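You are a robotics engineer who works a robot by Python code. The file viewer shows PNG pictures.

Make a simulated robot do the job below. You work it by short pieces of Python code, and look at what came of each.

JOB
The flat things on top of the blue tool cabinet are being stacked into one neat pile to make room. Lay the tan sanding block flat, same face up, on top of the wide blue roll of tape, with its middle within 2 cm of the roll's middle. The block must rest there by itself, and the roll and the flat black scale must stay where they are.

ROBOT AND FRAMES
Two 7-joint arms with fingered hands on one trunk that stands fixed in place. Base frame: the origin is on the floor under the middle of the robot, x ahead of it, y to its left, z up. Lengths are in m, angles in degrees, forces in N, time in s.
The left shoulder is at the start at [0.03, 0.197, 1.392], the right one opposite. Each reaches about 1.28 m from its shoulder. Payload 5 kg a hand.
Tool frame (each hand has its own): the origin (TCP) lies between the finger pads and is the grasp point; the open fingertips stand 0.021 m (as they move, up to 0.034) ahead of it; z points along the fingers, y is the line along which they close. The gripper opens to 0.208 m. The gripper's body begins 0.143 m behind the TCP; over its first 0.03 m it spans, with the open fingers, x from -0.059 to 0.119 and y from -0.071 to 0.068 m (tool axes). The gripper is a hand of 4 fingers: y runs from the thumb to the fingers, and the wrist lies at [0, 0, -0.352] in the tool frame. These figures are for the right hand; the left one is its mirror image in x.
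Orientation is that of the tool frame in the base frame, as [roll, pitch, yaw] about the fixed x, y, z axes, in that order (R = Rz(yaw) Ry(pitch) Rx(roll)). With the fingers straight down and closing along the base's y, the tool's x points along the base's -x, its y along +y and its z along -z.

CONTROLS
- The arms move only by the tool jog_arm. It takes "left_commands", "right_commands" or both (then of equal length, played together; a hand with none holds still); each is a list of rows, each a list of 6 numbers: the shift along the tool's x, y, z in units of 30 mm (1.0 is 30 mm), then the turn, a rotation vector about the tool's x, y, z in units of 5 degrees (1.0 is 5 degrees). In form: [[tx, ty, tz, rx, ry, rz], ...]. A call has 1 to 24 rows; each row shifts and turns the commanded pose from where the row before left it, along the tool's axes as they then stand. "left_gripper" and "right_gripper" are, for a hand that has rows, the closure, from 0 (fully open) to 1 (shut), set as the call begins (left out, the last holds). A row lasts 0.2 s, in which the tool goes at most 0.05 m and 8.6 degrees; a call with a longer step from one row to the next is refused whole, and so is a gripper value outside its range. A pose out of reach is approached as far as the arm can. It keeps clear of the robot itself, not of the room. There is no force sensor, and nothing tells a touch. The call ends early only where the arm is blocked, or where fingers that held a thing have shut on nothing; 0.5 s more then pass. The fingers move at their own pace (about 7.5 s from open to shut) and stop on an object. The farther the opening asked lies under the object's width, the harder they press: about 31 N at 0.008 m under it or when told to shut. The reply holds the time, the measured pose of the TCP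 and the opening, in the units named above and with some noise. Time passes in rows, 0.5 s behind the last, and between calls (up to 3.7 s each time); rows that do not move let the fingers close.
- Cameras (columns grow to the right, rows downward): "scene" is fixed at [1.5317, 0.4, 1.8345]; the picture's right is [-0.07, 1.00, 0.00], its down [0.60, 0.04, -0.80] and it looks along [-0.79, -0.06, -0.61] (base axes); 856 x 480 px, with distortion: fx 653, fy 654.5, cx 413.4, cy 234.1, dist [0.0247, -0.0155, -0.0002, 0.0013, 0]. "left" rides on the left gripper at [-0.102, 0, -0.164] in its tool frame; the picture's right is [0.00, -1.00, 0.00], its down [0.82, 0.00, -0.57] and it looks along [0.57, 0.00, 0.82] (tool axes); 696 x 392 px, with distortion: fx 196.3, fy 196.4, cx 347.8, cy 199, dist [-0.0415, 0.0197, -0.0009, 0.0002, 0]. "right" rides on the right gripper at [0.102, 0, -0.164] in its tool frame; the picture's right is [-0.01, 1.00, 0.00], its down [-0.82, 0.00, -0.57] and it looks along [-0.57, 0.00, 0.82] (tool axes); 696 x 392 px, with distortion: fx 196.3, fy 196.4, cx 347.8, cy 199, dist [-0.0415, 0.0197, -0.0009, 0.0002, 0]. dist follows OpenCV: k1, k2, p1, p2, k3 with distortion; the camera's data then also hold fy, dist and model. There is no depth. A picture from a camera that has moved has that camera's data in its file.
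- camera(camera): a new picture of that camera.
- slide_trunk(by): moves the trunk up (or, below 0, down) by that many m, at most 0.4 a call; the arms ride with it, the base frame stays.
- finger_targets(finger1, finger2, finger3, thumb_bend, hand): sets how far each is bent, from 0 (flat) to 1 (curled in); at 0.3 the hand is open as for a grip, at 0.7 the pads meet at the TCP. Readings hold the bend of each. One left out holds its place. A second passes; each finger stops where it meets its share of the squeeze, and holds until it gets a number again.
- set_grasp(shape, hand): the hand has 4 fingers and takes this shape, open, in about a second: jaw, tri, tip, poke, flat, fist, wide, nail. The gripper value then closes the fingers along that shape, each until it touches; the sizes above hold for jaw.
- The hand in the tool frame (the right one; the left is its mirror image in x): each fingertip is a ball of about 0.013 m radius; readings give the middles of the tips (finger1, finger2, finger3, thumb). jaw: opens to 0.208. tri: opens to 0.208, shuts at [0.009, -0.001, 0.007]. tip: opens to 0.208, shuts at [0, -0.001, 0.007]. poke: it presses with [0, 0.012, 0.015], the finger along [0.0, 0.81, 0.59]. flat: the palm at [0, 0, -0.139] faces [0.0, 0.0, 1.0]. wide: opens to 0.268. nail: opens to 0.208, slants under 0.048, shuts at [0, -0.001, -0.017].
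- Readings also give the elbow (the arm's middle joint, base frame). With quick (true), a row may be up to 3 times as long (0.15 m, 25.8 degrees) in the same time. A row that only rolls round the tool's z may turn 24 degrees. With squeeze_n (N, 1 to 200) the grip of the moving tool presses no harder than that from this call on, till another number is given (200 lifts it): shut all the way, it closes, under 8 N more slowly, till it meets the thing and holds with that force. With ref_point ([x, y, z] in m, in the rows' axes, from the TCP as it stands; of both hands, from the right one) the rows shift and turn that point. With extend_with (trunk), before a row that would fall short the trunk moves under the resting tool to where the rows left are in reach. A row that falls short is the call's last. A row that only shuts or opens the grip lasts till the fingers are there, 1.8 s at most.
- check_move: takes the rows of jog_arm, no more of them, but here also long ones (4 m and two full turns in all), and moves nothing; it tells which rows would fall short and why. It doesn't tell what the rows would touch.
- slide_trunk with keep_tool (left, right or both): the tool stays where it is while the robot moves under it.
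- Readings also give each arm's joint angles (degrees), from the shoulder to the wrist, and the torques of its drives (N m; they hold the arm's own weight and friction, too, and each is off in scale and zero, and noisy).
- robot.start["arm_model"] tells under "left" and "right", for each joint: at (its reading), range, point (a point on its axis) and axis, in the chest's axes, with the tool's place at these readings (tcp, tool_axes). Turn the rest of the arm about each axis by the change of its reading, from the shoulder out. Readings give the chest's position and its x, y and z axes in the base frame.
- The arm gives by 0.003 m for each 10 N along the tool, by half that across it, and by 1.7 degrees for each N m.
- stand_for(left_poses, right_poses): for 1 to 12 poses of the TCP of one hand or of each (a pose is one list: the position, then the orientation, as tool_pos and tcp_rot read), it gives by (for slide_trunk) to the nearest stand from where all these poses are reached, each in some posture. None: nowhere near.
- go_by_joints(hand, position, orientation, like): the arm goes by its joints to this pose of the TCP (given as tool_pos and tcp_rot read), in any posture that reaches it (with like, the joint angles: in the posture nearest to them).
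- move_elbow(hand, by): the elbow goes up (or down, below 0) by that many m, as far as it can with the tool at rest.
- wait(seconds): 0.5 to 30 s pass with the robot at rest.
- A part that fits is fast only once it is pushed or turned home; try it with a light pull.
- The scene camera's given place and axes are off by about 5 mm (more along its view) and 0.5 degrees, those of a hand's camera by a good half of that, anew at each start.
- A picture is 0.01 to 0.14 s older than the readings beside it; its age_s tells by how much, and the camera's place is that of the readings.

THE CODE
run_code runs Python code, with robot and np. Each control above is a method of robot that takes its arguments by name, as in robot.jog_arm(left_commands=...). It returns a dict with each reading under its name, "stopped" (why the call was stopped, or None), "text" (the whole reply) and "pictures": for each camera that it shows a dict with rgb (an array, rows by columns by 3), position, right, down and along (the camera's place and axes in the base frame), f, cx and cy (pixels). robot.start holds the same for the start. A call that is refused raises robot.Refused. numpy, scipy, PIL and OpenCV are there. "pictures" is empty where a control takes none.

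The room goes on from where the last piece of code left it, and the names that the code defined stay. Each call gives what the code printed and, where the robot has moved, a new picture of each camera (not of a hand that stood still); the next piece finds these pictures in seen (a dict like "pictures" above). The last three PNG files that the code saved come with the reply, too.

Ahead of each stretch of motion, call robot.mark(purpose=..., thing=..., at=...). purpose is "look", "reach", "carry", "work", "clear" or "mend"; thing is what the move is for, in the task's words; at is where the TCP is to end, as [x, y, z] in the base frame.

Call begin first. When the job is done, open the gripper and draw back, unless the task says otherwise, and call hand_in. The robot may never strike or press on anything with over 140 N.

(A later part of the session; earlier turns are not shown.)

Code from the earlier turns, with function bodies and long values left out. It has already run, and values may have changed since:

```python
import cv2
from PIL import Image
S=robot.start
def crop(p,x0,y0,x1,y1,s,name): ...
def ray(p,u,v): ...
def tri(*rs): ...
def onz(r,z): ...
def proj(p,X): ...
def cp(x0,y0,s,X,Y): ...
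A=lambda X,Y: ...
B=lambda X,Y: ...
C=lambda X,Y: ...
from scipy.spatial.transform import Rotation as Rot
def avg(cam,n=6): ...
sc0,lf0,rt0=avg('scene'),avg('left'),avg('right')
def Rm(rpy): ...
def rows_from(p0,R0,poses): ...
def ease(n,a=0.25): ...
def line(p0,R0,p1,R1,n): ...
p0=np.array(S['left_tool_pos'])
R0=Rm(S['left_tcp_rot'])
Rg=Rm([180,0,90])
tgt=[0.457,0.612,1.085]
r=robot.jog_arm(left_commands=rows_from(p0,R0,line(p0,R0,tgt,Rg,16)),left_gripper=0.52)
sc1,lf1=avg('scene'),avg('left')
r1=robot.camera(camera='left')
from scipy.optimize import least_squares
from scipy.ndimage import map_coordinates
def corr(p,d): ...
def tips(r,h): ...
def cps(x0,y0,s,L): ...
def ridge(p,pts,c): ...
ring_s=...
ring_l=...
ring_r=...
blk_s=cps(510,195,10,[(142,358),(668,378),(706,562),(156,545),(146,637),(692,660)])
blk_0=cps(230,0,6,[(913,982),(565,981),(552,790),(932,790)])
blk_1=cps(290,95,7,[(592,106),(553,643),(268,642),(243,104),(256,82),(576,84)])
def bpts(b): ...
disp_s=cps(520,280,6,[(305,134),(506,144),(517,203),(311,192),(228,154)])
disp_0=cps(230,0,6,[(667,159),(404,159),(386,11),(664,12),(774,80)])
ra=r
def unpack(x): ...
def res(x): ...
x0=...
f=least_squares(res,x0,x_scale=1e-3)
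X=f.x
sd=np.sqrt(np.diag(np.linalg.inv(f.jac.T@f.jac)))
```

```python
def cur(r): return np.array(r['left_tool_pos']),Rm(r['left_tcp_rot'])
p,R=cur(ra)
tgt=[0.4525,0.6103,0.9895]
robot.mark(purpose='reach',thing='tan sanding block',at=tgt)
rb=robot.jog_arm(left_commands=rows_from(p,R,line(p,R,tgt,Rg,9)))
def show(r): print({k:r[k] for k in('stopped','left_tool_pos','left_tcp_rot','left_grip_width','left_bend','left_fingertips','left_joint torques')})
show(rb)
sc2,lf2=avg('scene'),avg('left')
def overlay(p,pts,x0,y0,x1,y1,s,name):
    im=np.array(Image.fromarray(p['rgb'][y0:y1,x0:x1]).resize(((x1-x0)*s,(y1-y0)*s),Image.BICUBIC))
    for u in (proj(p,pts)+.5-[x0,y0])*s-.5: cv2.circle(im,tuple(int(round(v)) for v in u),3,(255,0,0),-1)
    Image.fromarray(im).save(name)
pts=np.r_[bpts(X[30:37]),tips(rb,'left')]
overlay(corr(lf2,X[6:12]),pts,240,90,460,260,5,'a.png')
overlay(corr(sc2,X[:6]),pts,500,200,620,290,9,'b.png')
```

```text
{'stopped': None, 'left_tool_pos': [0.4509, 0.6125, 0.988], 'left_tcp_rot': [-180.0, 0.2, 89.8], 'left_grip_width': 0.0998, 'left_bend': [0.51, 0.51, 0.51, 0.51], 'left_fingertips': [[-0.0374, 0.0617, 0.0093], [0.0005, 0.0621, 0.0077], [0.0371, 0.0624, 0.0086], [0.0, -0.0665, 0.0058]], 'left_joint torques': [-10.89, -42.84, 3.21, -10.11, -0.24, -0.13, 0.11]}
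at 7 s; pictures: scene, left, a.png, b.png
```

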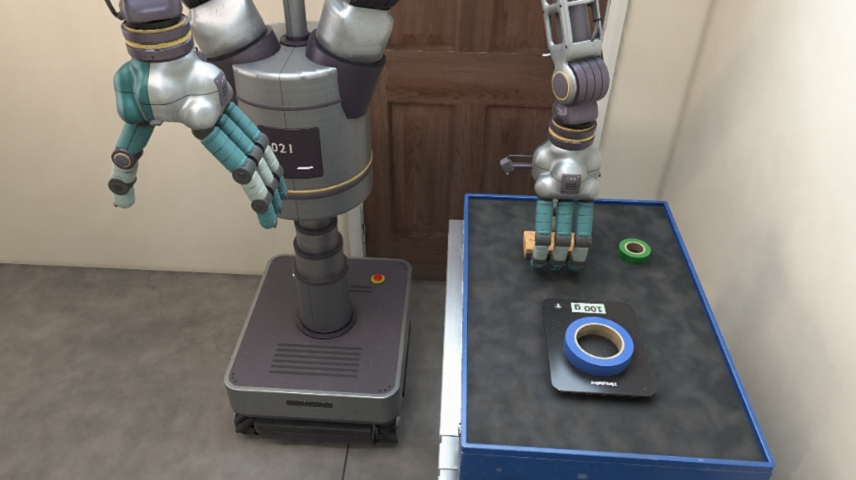

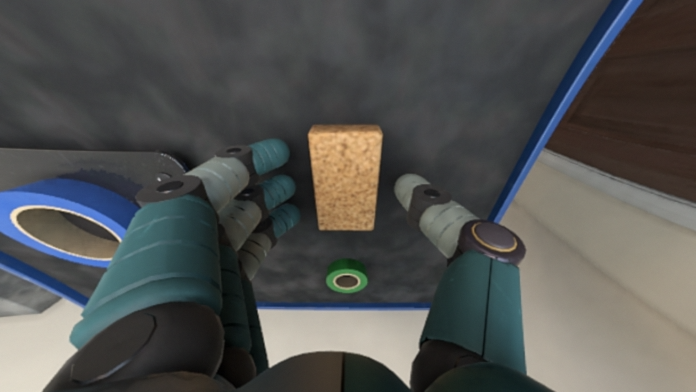

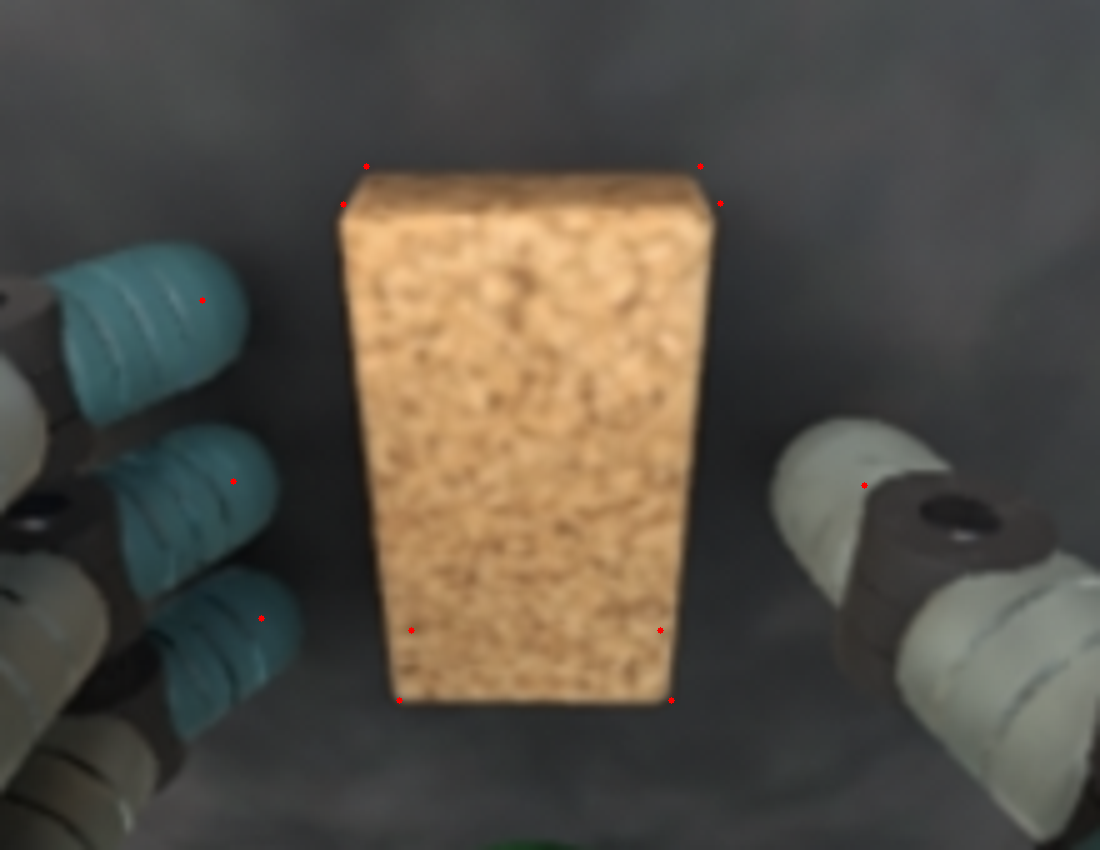

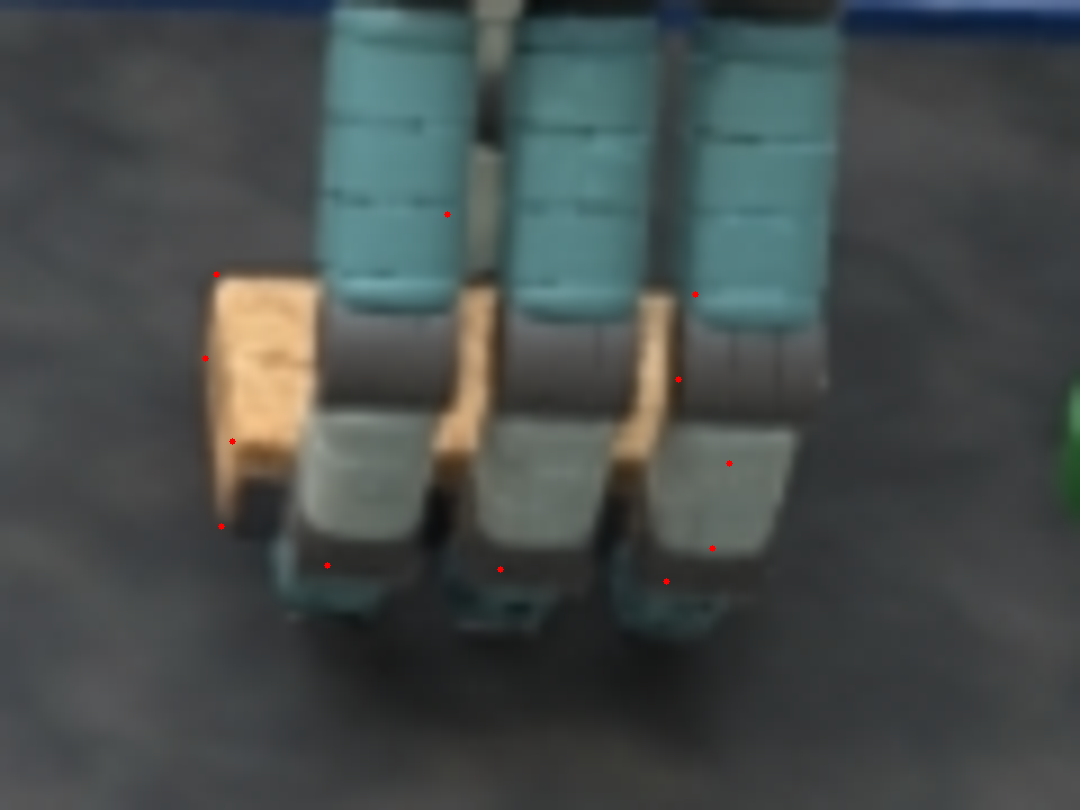

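```python
crop(lf2,0,140,200,290,5,'a.png')
crop(lf2,315,250,380,300,10,'b.png')
blk_2=cps(240,90,5,[(717,214),(672,704),(394,703),(339,214),(365,174),(697,175)])
ring_2=ridge(lf2,np.array([(14,215),(20,208),(35,206),(55,208),(80,216),(105,229),(20,228),(40,243),(65,254),(95,260)],float),np.array([66.,233]))
def res2(x):
    l2=corr(lf2,x[6:12]+x[55:61]);d=np.pi/180;c=x[51:55]
    return np.concatenate([res(x[:55]),x[55:61]/([.0005]*3+[.08*d]*3),(proj(l2,bpts(x[30:37])[[0,1,2,3,4,6]])-blk_2).ravel()/.6,
      np.array([np.linalg.norm(onz(ray(l2,*a),c[2])[:2]-c[:2])-c[3] for a in ring_2])/.0008])
f=least_squares(res2,np.r_[X,np.zeros(6)],x_scale=1e-3);X2=f.x;sd=np.sqrt(np.diag(np.linalg.inv(f.jac.T@f.jac)))
print(f.cost,len(f.fun));print('cam',X2[:12]);print('blk',X2[30:37],sd[30:37]);print('green',X2[37:40],'scale z',X2[50]);print('roll',X2[51:55],sd[51:55]);print(np.round(f.fun[-28:],1))
print((proj(corr(lf2,X2[6:12]),X2[37:40])+.5-[315,250])*10)
# TCP from the camera's pose
Mc=lambda p:np.stack([p['right'],p['down'],p['along']],1)
Rtc=R0.as_matrix().T@Mc(lf0);ptc=R0.inv().apply(lf0['position']-p0)
def tcp_of(p):
    R=Rot.from_matrix(Mc(p)@Rtc.T);return p['position']-R.apply(ptc),R
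for q in(lf1,lf2): a,b=tcp_of(q);print(a,b.as_euler('xyz',degrees=True))
```

```text
23.513099143247675 171
cam [ 0.0012  0.0007  0.005  -0.0104  0.0003  0.0011  0.0044 -0.0021  0.0004
 -0.0008 -0.0033  0.001 ]
blk [ 0.4517  0.6105 -0.0005  0.0621  0.1104  0.9891  0.0253] [0.0007 0.0006 0.0042 0.0005 0.0006 0.0014 0.001 ]
green [0.452  0.781  0.9792] scale z 0.9799225972100849
roll [0.7399 0.6602 1.0043 0.0394] [0.001  0.001  0.0012 0.0002]
[ 0.2 -0.8 -0.4  0.5 -0.1 -0.1  0.2 -0.5 -1.   0.2  0.8  0.4  0.4 -0.4
 -0.5  0.   0.2 -0.4 -0.4  0.2  0.4 -0.   0.4 -1.1 -0.3 -0.5  0.3  0.1]
[[320.0759 312.6115]]
[0.4558 0.614  1.0893] [-179.5963    0.3612   90.3403]
[0.4527 0.6151 0.9895] [-179.9782    0.4004   89.8248]
at 7 s; pictures: a.png, b.png
```

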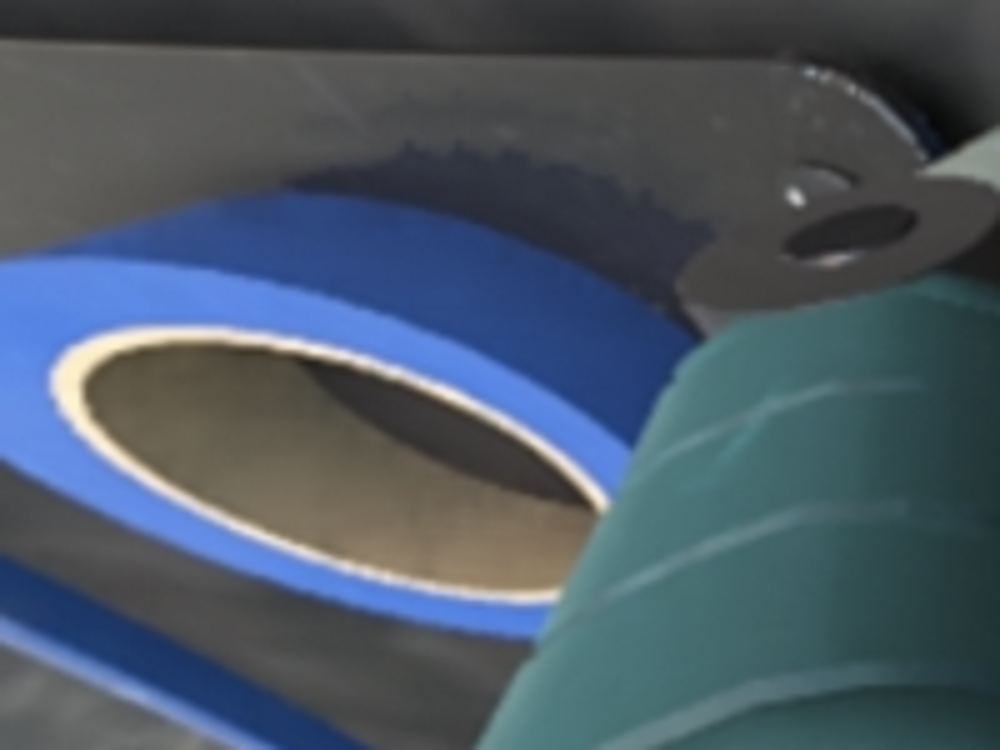

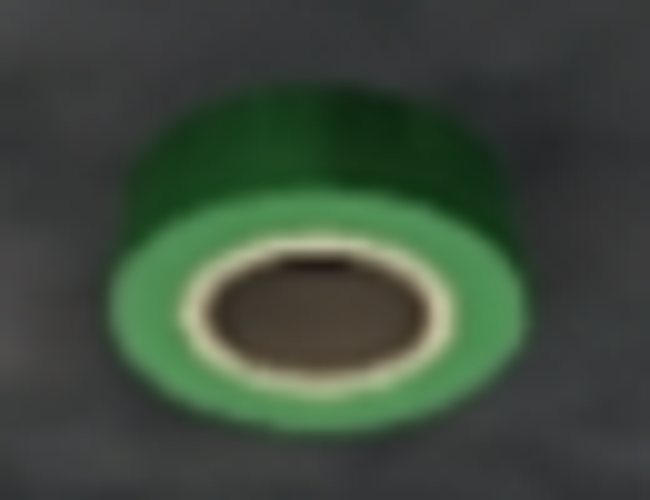

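```python
robot.mark(purpose='reach',thing='tan sanding block',at=[0.452,0.612,0.988])
rc=robot.jog_arm(left_commands=[[0,0,0,0,0,0]],left_gripper=1.0,squeeze_n=12)
show(rc)
lf3=avg('left')
overlay(corr(lf3,X2[6:12]),np.r_[bpts(X2[30:37]),tips(rc,'left')],240,90,460,260,5,'a.png')
```

```text
{'stopped': None, 'left_tool_pos': [0.451, 0.6126, 0.9876], 'left_tcp_rot': [-180.0, 0.2, 89.8], 'left_grip_width': 0.0578, 'left_bend': [0.59, 0.59, 0.59, 0.59], 'left_fingertips': [[-0.0369, 0.04, 0.0087], [-0.0002, 0.0407, 0.0082], [0.0379, 0.0413, 0.0083], [-0.0006, -0.0455, 0.0051]], 'left_joint torques': [-11.76, -43.51, 4.13, -10.36, -0.19, -0.08, 0.12]}
at 9 s; pictures: scene, left, a.png
```

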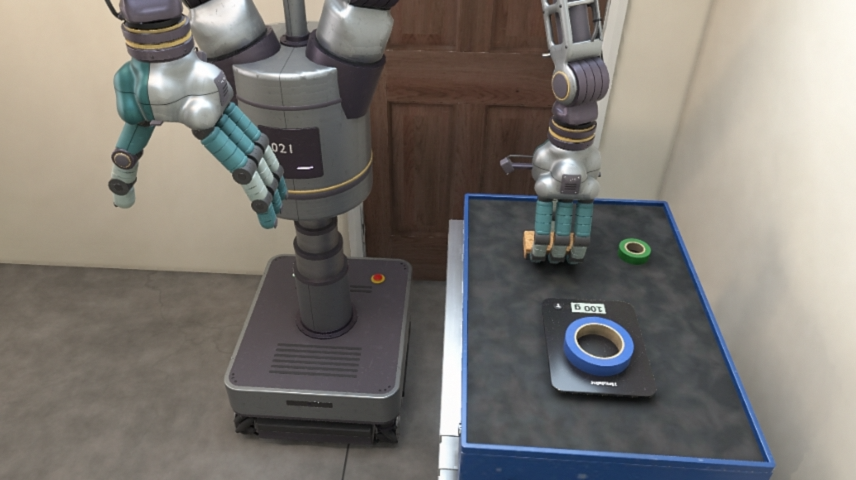

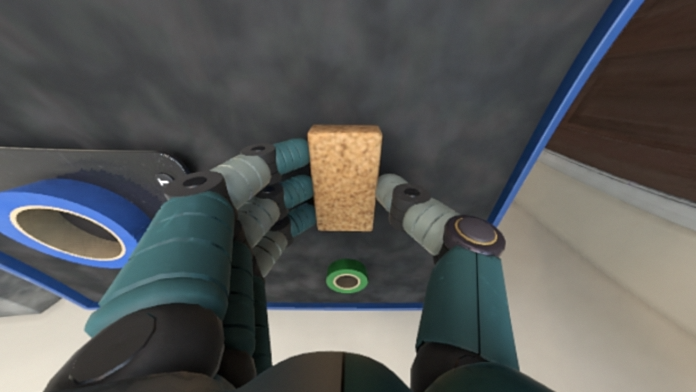

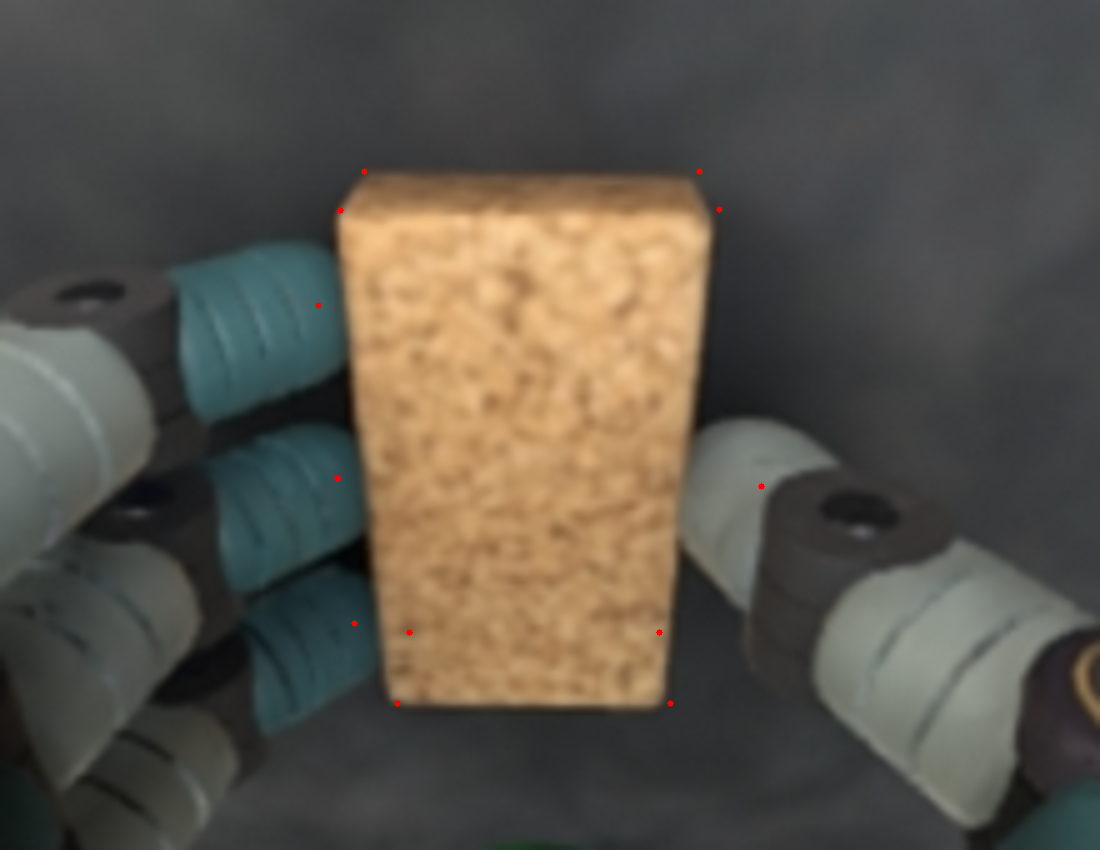

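```python
from scipy.special import comb
def bez(ctrl,n,a=0.3):
    ctrl=np.array(ctrl,float);k=len(ctrl)-1;t=np.linspace(0,1,400)[:,None]
    c=sum(comb(k,i)*t**i*(1-t)**(k-i)*ctrl[i] for i in range(k+1))
    s=np.r_[0,np.cumsum(np.linalg.norm(np.diff(c,axis=0),axis=1))];s/=s[-1]
    return np.stack([np.interp(ease(n,a),s,c[:,j]) for j in range(3)],1)
p,R=cur(rc)
off=p[:2]-(X2[30:32]+[.0005,0])
tgt=np.r_[X2[51:53]+off,1.052]
path=bez([p,p+[0,0,.07],p+[0,0,.115],[tgt[0],tgt[1],1.10],tgt],22)
print(tgt);print(path)
robot.mark(purpose='carry',thing='tan sanding block',at=[float(v) for v in tgt])
rd=robot.jog_arm(left_commands=rows_from(p,R,[(q,R) for q in path]))
show(rd)
sc4,lf4=avg('scene'),avg('left')
th=np.linspace(0,2*np.pi,36,endpoint=False)
ring=X2[51:54]+X2[54]*np.c_[np.cos(th),np.sin(th),0*th]
def carried(l,pts):
    return l['position']+(Mc(l)@Mc(lf3).T@(pts-lf3['position']).T).T
Bc=carried(lf4,bpts(X2[30:37]));print(Bc,Bc.mean(0))
overlay(corr(lf4,X2[6:12]),np.r_[Bc,ring],240,70,500,260,5,'a.png')
overlay(corr(sc4,X2[:6]),np.r_[Bc,ring],530,270,680,400,7,'b.png')
```

```text
[0.7388 0.6623 1.052 ]
[[0.451  0.6126 0.9894]
 [0.451  0.6126 0.9947]
 [0.4512 0.6126 1.0035]
 [0.4523 0.6128 1.0158]
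 [0.4562 0.6135 1.0311]
 [0.4662 0.6152 1.0475]
 [0.4838 0.6183 1.0617]
 [0.5047 0.6219 1.0712]
 [0.5268 0.6257 1.0775]
 [0.5493 0.6296 1.0817]
 [0.5721 0.6335 1.0843]
 [0.595  0.6375 1.0856]
 [0.618  0.6414 1.0858]
 [0.6409 0.6454 1.0849]
 [0.6637 0.6493 1.0829]
 [0.6861 0.6532 1.0796]
 [0.7047 0.6564 1.0754]
 [0.7196 0.659  1.0703]
 [0.7303 0.6608 1.0646]
 [0.7366 0.6619 1.0586]
 [0.7386 0.6623 1.0538]
 [0.7388 0.6623 1.052 ]]
{'stopped': 'stopped in row 10 (left hand): the held thing left the tool; the commanded pose is now the measured one', 'left_tool_pos': [0.5309, 0.6228, 1.081], 'left_tcp_rot': [-179.6, 0.4, 89.7], 'left_grip_width': 0.0418, 'left_bend': [0.62, 0.62, 0.62, 0.62], 'left_fingertips': [[-0.0372, 0.0331, 0.008], [0.0004, 0.0329, 0.0076], [0.0367, 0.0327, 0.0083], [-0.0001, -0.0355, 0.0061]], 'left_joint torques': [-12.24, -45.31, 4.77, -14.32, -0.28, 0.16, 0.13]}
[[0.4979 0.5656 1.0805]
 [0.4979 0.676  1.0802]
 [0.5601 0.676  1.0798]
 [0.56   0.5656 1.0801]
 [0.5599 0.5655 1.0549]
 [0.5599 0.6759 1.0546]
 [0.4978 0.5656 1.0553]
 [0.4978 0.6759 1.055 ]] [0.5289 0.6208 1.0676]
at 12 s; pictures: scene, left, a.png, b.png
```

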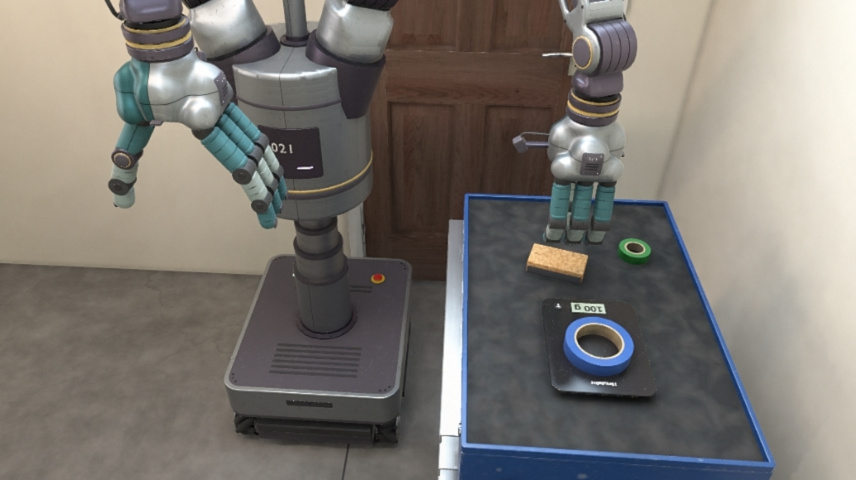

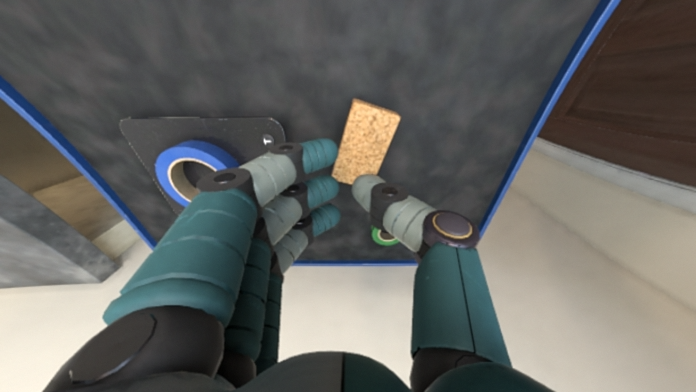

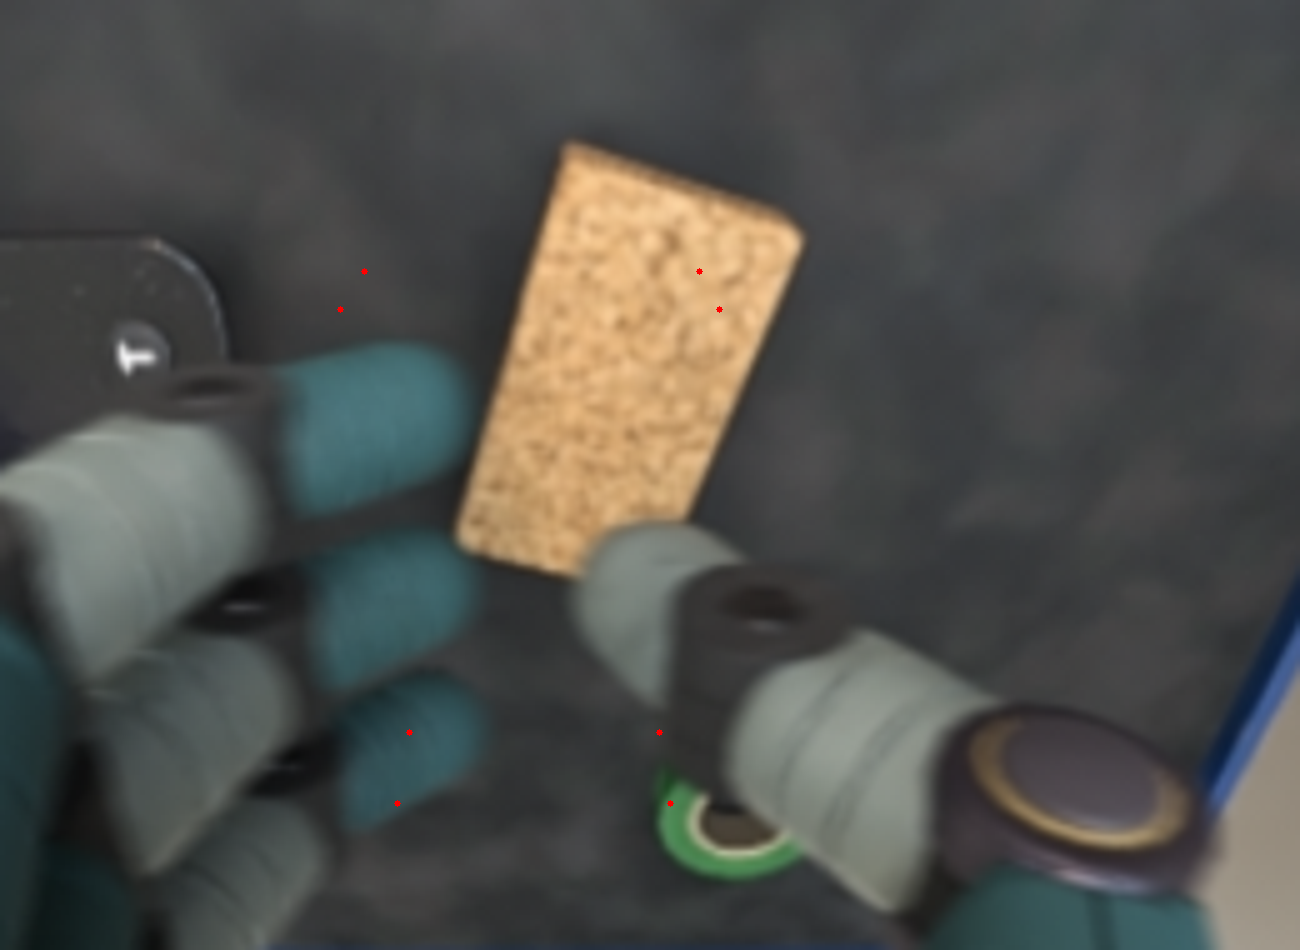

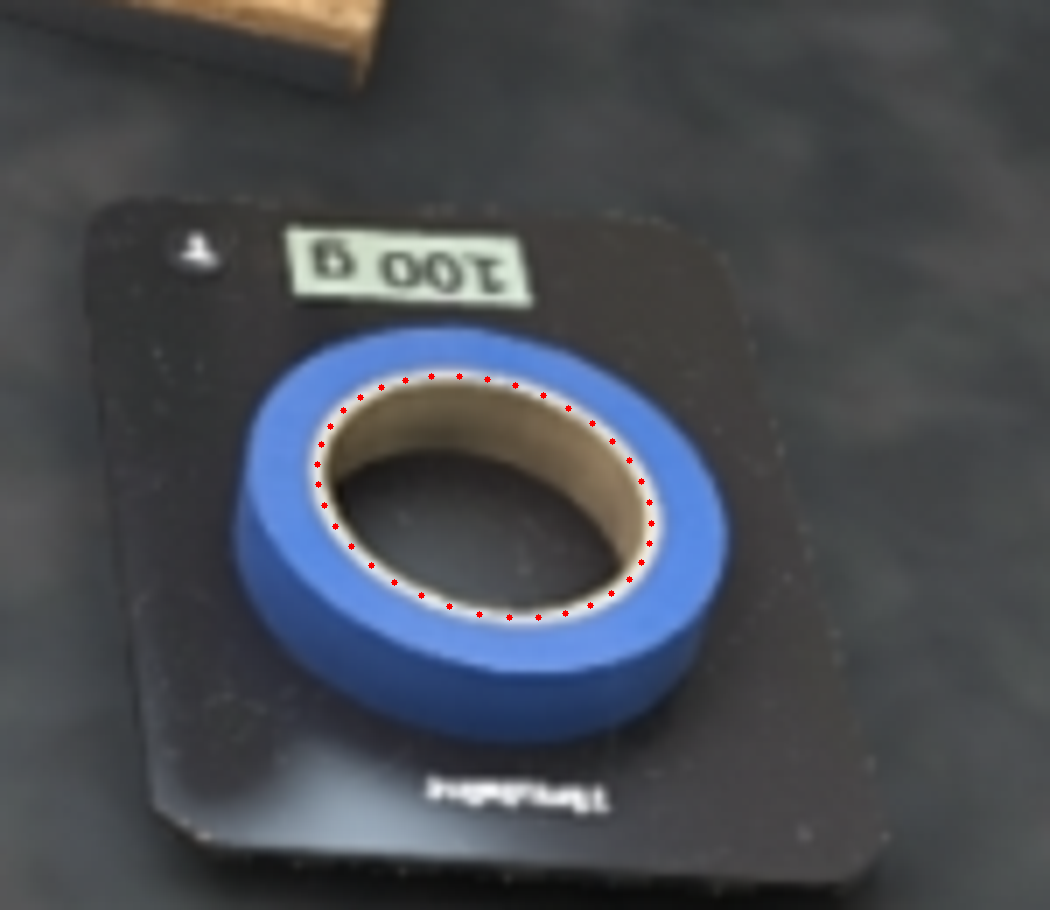

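```python
print(rc['text']);print(rd['text'][:600]);print(rc['pictures'].keys())
sc5,lf5=avg('scene'),avg('left')
for q in(lf3,lf4,lf5): a,b=tcp_of(q);print(a,b.as_euler('xyz',degrees=True))
crop(lf5,300,85,430,245,7,'a.png')
crop(sc5,510,215,620,295,10,'b.png')
if 'scene' in rc['pictures']: overlay(corr(rc['pictures']['scene'],X2[:6]),np.r_[bpts(X2[30:37]),tips(rc,'left')],510,215,610,280,11,'c.png')
l2=corr(lf2,X2[6:12]+X2[55:61])
e1=onz(ray(l2,*cp(315,250,10,318,188)),X2[39]);o,d=ray(l2,*cp(315,250,10,320,82));print(e1,o+d*(e1[1]-o[1])/d[1])
```

```text
clock: 9.0
left_tool_pos: [0.451, 0.6126, 0.9876]
left_tcp_rot: [-180.0, 0.2, 89.8]
left_grip_width: 0.0578
left_shape: jaw
left_bend: [0.59, 0.59, 0.59, 0.59]
left_fingertips: [[-0.0369, 0.04, 0.0087], [-0.0002, 0.0407, 0.0082], [0.0379, 0.0413, 0.0083], [-0.0006, -0.0455, 0.0051]]
left_joint angles: [34.9, 28.0, -11.4, 111.6, -18.7, 27.8, -29.0]
left_joint torques: [-11.76, -43.51, 4.13, -10.36, -0.19, -0.08, 0.12]
left_elbow: [0.2382, 0.4801, 1.7207]
right_tool_pos: [0.7205, 0.0091, 1.2524]
right_tcp_rot: [-180.0, 0.0, -180.0]
right_grip_width: 0.208
right_shape: jaw
right_bend: [0.3, 0.3, 0.3, 0.3]
right_fingertips: [[0.0367, 0.1163, 0.009], [0.0, 0.1163, 0.0095], [-0.0368, 0.1155, 0.0092], [-0.0001, -0.1177, 0.0064]]
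right_joint angles: [-23.8, 40.2, -4.1, 82.9, -17.8, 65.2, -60.7]
right_joint torques: [-15.46, -42.49, 8.12, -19.82, -0.04, 0.06, 0.01]
right_elbow: [0.3442, -0.1868, 1.7519]
left joints allow a turn about the tool's z of: [170.0, -270.0]
trunk travel left (down, up): [-0.245, 0.245]
chest position: [0.0062, 0.0031, 1.3914]
chest axes: [[1.0, 0.0, -0.0037], [0.0, 1.0, -0.0022], [0.0037, 0.0022, 1.0]]
clock: 11.2
left_tool_pos: [0.5309, 0.6228, 1.081]
left_tcp_rot: [-179.6, 0.4, 89.7]
left_grip_width: 0.0418
left_shape: jaw
left_bend: [0.62, 0.62, 0.62, 0.62]
left_fingertips: [[-0.0372, 0.0331, 0.008], [0.0004, 0.0329, 0.0076], [0.0367, 0.0327, 0.0083], [-0.0001, -0.0355, 0.0061]]
left_joint angles: [30.3, 25.7, -9.5, 100.5, -16.8, 42.9, -27.5]
left_joint torques: [-12.24, -45.31, 4.77, -14.32, -0.28, 0.16, 0.13]
left_elbow: [0.2385, 0.4606, 1.7357]
right_tool_pos: [0.7207, 0.0106, 1.2514]
right_tcp_rot: [-180.0, 0.0, -180.0]
right_grip_width: 0.208
right_shape: jaw
right_bend: [0.3, 0.3, 0
dict_keys([])
[0.4527 0.6153 0.9891] [179.9993   0.3956  89.8176]
[0.5301 0.6255 1.0802] [-179.6357    0.5603   89.8366]
[0.5301 0.6256 1.0802] [-179.6369    0.5598   89.8393]
[0.452  0.7494 0.9792] [0.4518 0.7494 0.9605]
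at 13 s; pictures: a.png, b.png
```

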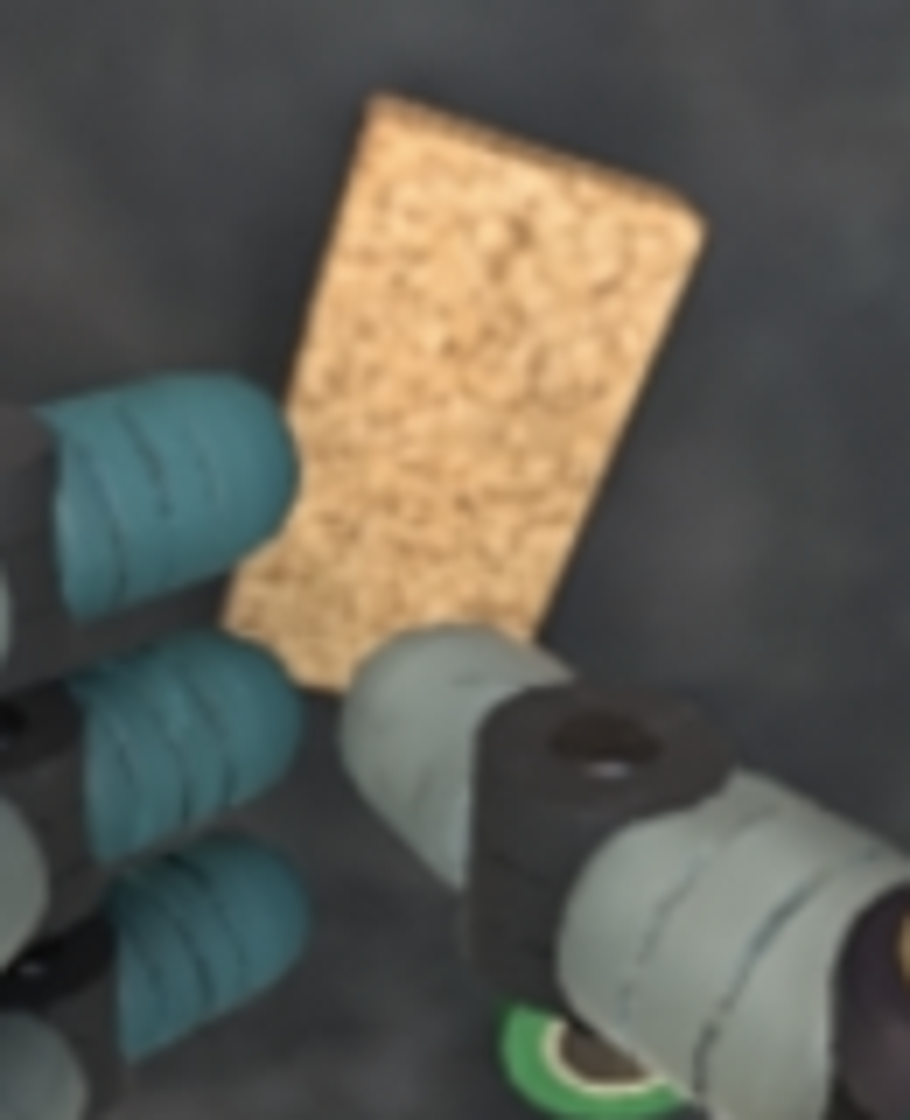

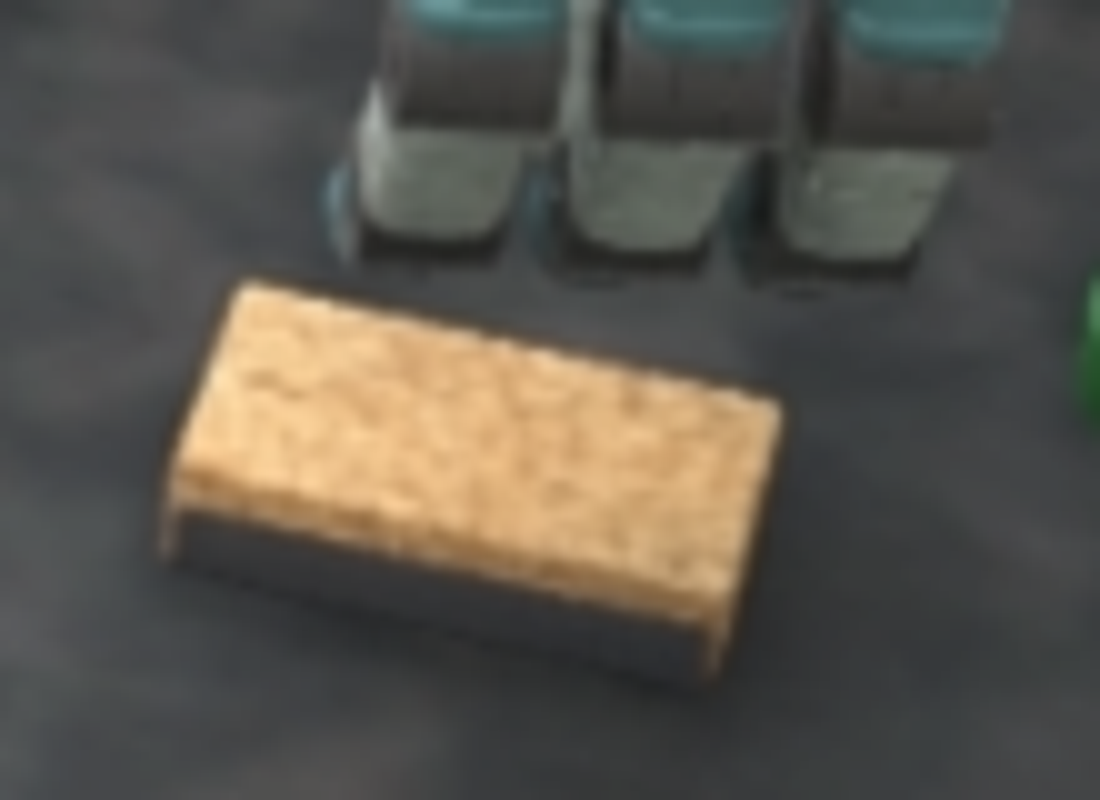

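```python
from scipy.ndimage import gaussian_filter
L0=corr(lf0,X2[6:12]+X2[12:18]);L1=corr(lf1,X2[6:12]+X2[18:24]);L2=l2;L5=corr(lf5,X2[6:12]);S5=corr(sc5,X2[:6])
def ortho(p,xr,yr,z,st=.001):
    gx,gy=np.meshgrid(np.arange(*xr,st),np.arange(*yr,st),indexing='ij')
    uv=proj(p,np.c_[gx.ravel(),gy.ravel(),np.full(gx.size,z)])
    return map_coordinates(np.log(p['rgb'].astype(float).mean(2)+1),[uv[:,1],uv[:,0]],order=1).reshape(gx.shape)
def bp(a):
    b=gaussian_filter(a,1.5)-gaussian_filter(a,7);b=b[6:-6,6:-6];b=b-b.mean();return b/np.linalg.norm(b)
zs=np.arange(.950,.972,.001)
for nm,xr,yr in(('south',(.33,.58),(.47,.53)),('west',(.28,.37),(.48,.60)),('se',(.52,.66),(.47,.555))):
    for a,b,n in((L1,L2,'12'),(L5,L2,'52'),(L0,L2,'02')):
        c=[(bp(ortho(a,xr,yr,z))*bp(ortho(b,xr,yr,z))).sum() for z in zs];print(nm,n,round(zs[np.argmax(c)],4),round(max(c),2))
bs=cps(510,215,10,[(240,280),(786,400),(727,597),(176,465)]);bl=cps(240,70,5,[(807,235),(453,543),(562,155)])
def rs(x):
    Bp=bpts([x[0],x[1],x[2],X2[33],X2[34],x[3],.027])
    return np.r_[(proj(S5,Bp[:4])-bs).ravel(),(proj(L5,Bp[[0,2,3]])-bl).ravel()]
g=least_squares(rs,[.5,.61,-.3,.989]);print(g.x,np.degrees(g.x[2]),np.round(g.fun,1))
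```

```text
south 12 0.95 0.92
south 52 0.95 0.71
south 02 0.95 0.65
west 12 0.961 0.94
west 52 0.968 0.97
west 02 0.958 0.91
se 12 0.95 0.13
se 52 0.953 0.05
se 02 0.951 0.16
[ 0.5073  0.6168 -0.2949  0.9884] -16.893854352738167 [-0.1  0.2 -0.4  0.5  0.3 -0.1 -0.6 -0.  -0.4 -0.  -0.2  1.1  0.6 -0.2]
at 13 s; pictures: none, as the robot has not moved
```

```python
ims=[ortho(p,(.22,.80),(.42,.88),.961) for p in(L0,L1,L2,L5)]
ims=[np.clip((np.exp(a)-30)*3,0,255).astype(np.uint8) for a in ims]
Image.fromarray(np.hstack(ims)).save('a.png')
```

```text
at 13 s; pictures: a.png
```

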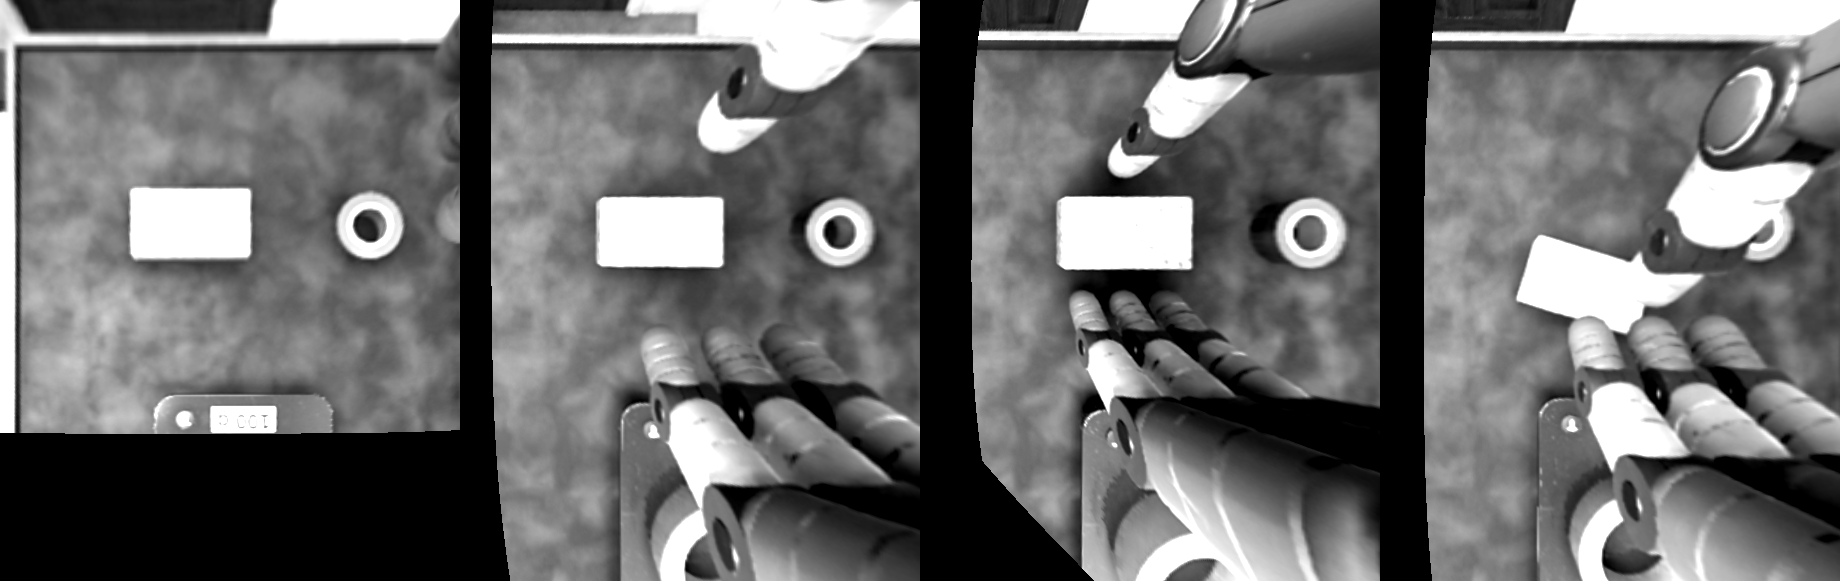

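```python
S0=corr(sc0,X2[:6]);zs=np.arange(.950,.972,.0005)
for nm,xr,yr in(('south',(.30,.60),(.485,.54)),('west',(.28,.36),(.485,.61)),('se',(.50,.61),(.485,.575)),('north',(.35,.42),(.70,.86))):
    for a,b,n in((L1,L2,'12'),(L0,L1,'01'),(L0,L2,'02'),(S0,L2,'s2')):
        c=[(bp(ortho(a,xr,yr,z))*bp(ortho(b,xr,yr,z))).sum() for z in zs];print(nm,n,round(zs[np.argmax(c)],4),round(max(c),2))
```

```text
south 12 0.9615 0.97
south 01 0.9585 0.92
south 02 0.9585 0.88
south s2 0.961 0.69
west 12 0.9605 0.95
west 01 0.958 0.9
west 02 0.959 0.92
west s2 0.959 0.82
se 12 0.953 0.84
se 01 0.959 0.83
se 02 0.9585 0.55
se s2 0.9615 0.72
north 12 0.962 0.72
north 01 0.9635 0.52
north 02 0.961 0.61
north s2 0.9615 0.26
at 13 s; pictures: none, as the robot has not moved
```

```python
p,R=cur(rd)
Rg2=Rm([180,0,90+np.degrees(g.x[2])])
G2=np.array([0.5068,0.6155,0.9835])
robot.mark(purpose='mend',thing='tan sanding block',at=[float(v) for v in G2])
re=robot.jog_arm(left_commands=rows_from(p,R,line(p,R,G2+[0,0,.045],Rg2,14)),left_gripper=0.55)
show(re)
p,R=cur(re)
if re['stopped'] is None and re['left_grip_width']>0.082 and np.linalg.norm(p[:2]-G2[:2])<0.007:
    rf=robot.jog_arm(left_commands=rows_from(p,R,line(p,R,G2+[0,0,.001],Rg2,7)))
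    show(rf)
    lf6=avg('left');a,b=tcp_of(lf6);print(a,b.as_euler('xyz',degrees=True))
    B2=[g.x[0],g.x[1],g.x[2],X2[33],X2[34],.9888,.028]
    overlay(corr(lf6,X2[6:12]),np.r_[bpts(B2),tips(rf,'left')],240,90,460,260,5,'a.png')
```

```text
{'stopped': None, 'left_tool_pos': [0.5044, 0.6152, 1.029], 'left_tcp_rot': [180.0, 0.0, 73.3], 'left_grip_width': 0.0927, 'left_bend': [0.52, 0.52, 0.52, 0.52], 'left_fingertips': [[-0.0377, 0.0588, 0.0088], [-0.0002, 0.0591, 0.0073], [0.0369, 0.0597, 0.008], [0.0, -0.0621, 0.0066]], 'left_joint torques': [-11.33, -44.11, 5.5, -12.33, -0.04, 0.01, 0.08]}
{'stopped': None, 'left_tool_pos': [0.509, 0.6164, 0.9832], 'left_tcp_rot': [180.0, 0.1, 73.3], 'left_grip_width': 0.0927, 'left_bend': [0.52, 0.52, 0.52, 0.52], 'left_fingertips': [[-0.0377, 0.0588, 0.0088], [-0.0002, 0.0591, 0.0073], [0.0369, 0.0597, 0.008], [0.0, -0.0621, 0.0066]], 'left_joint torques': [-12.64, -45.91, 4.37, -11.34, -0.19, 0.19, 0.15]}
[0.5108 0.6199 0.9846] [-179.9793    0.3487   73.3475]
at 18 s; pictures: scene, left, a.png
```

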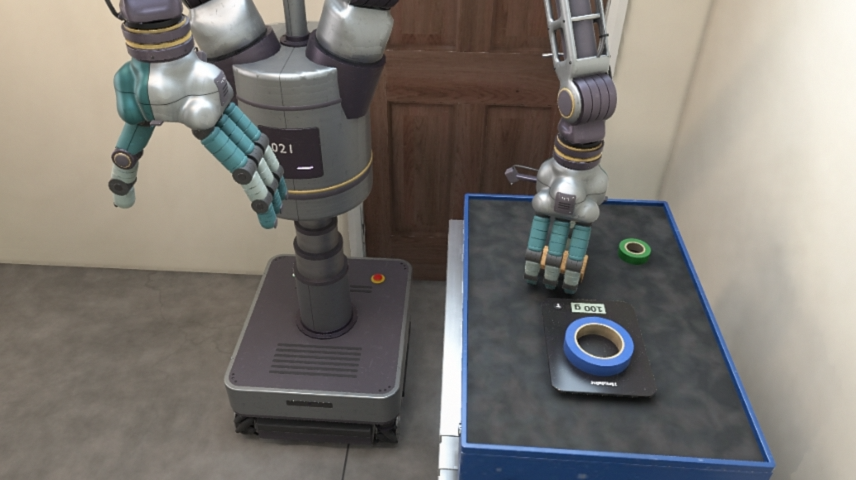

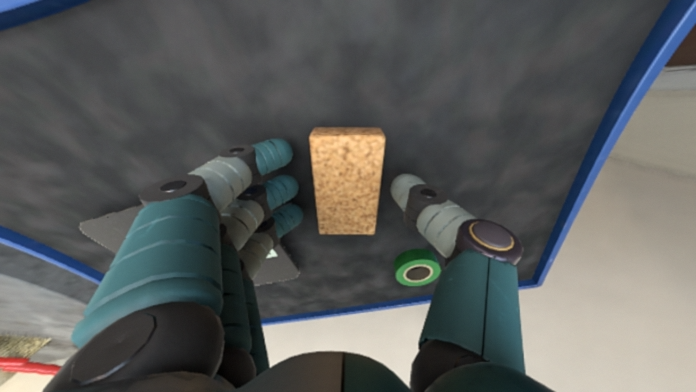

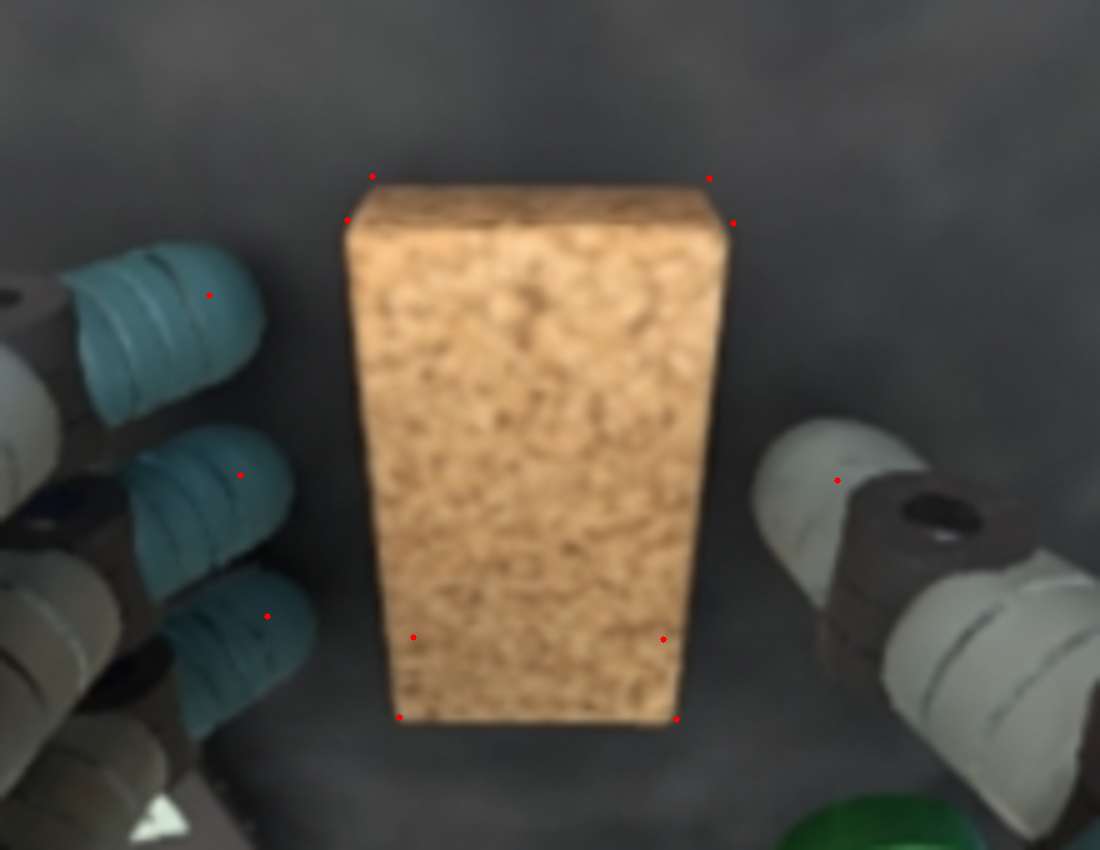

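```python
robot.mark(purpose='mend',thing='tan sanding block',at=[0.507,0.617,0.983])
rg=robot.jog_arm(left_commands=[[0,-0.06,0,0,0,0]]+[[0]*6]*8,left_gripper=1.0,squeeze_n=25)
show(rg);print(rg['clock'])
fr=[robot.camera(camera='left')['pictures']['left'] for _ in range(8)]
Image.fromarray(np.hstack([q['rgb'][110:260,260:440] for q in(fr[0],fr[-1])])).resize((1800,750),Image.BICUBIC).save('a.png')
def flow(a,b):
    ga,gb=[cv2.cvtColor(q['rgb'],cv2.COLOR_RGB2GRAY) for q in(a,b)]
    pts=np.array([[324,148],[368,148],[328,218],[364,218]],np.float32)[:,None]
    n,_,_=cv2.calcOpticalFlowPyrLK(ga,gb,pts,None,winSize=(17,17),maxLevel=1);return np.round((n-pts).ravel(),2)
for q in fr[1:]: print(flow(fr[0],q))
```

```text
{'stopped': None, 'left_tool_pos': [0.5066, 0.6167, 0.9832], 'left_tcp_rot': [179.9, 0.0, 73.3], 'left_grip_width': 0.0572, 'left_bend': [0.6, 0.59, 0.59, 0.59], 'left_fingertips': [[-0.0378, 0.0403, 0.0089], [-0.0005, 0.0398, 0.0076], [0.037, 0.0411, 0.0077], [-0.0005, -0.0439, 0.0048]], 'left_joint torques': [-12.64, -45.44, 4.72, -11.45, -0.26, 0.17, 0.12]}
19.8
[-0.3   0.37  0.12  0.49 -0.8   0.25  0.44  0.14]
[ 0.04 -0.01  0.01 -0.05  0.03 -0.   -0.03 -0.  ]
[-0.35  0.38  0.14  0.53 -0.88  0.23  0.49  0.14]
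[-0.35  0.39  0.11  0.57 -0.88  0.26  0.52  0.14]
[-0.28  0.29  0.1   0.43 -0.69  0.19  0.39  0.11]
[-0.36  0.4   0.12  0.6  -0.93  0.26  0.53  0.15]
[-0.31  0.32  0.11  0.51 -0.78  0.22  0.45  0.11]
at 20 s; pictures: scene, left, a.png
```

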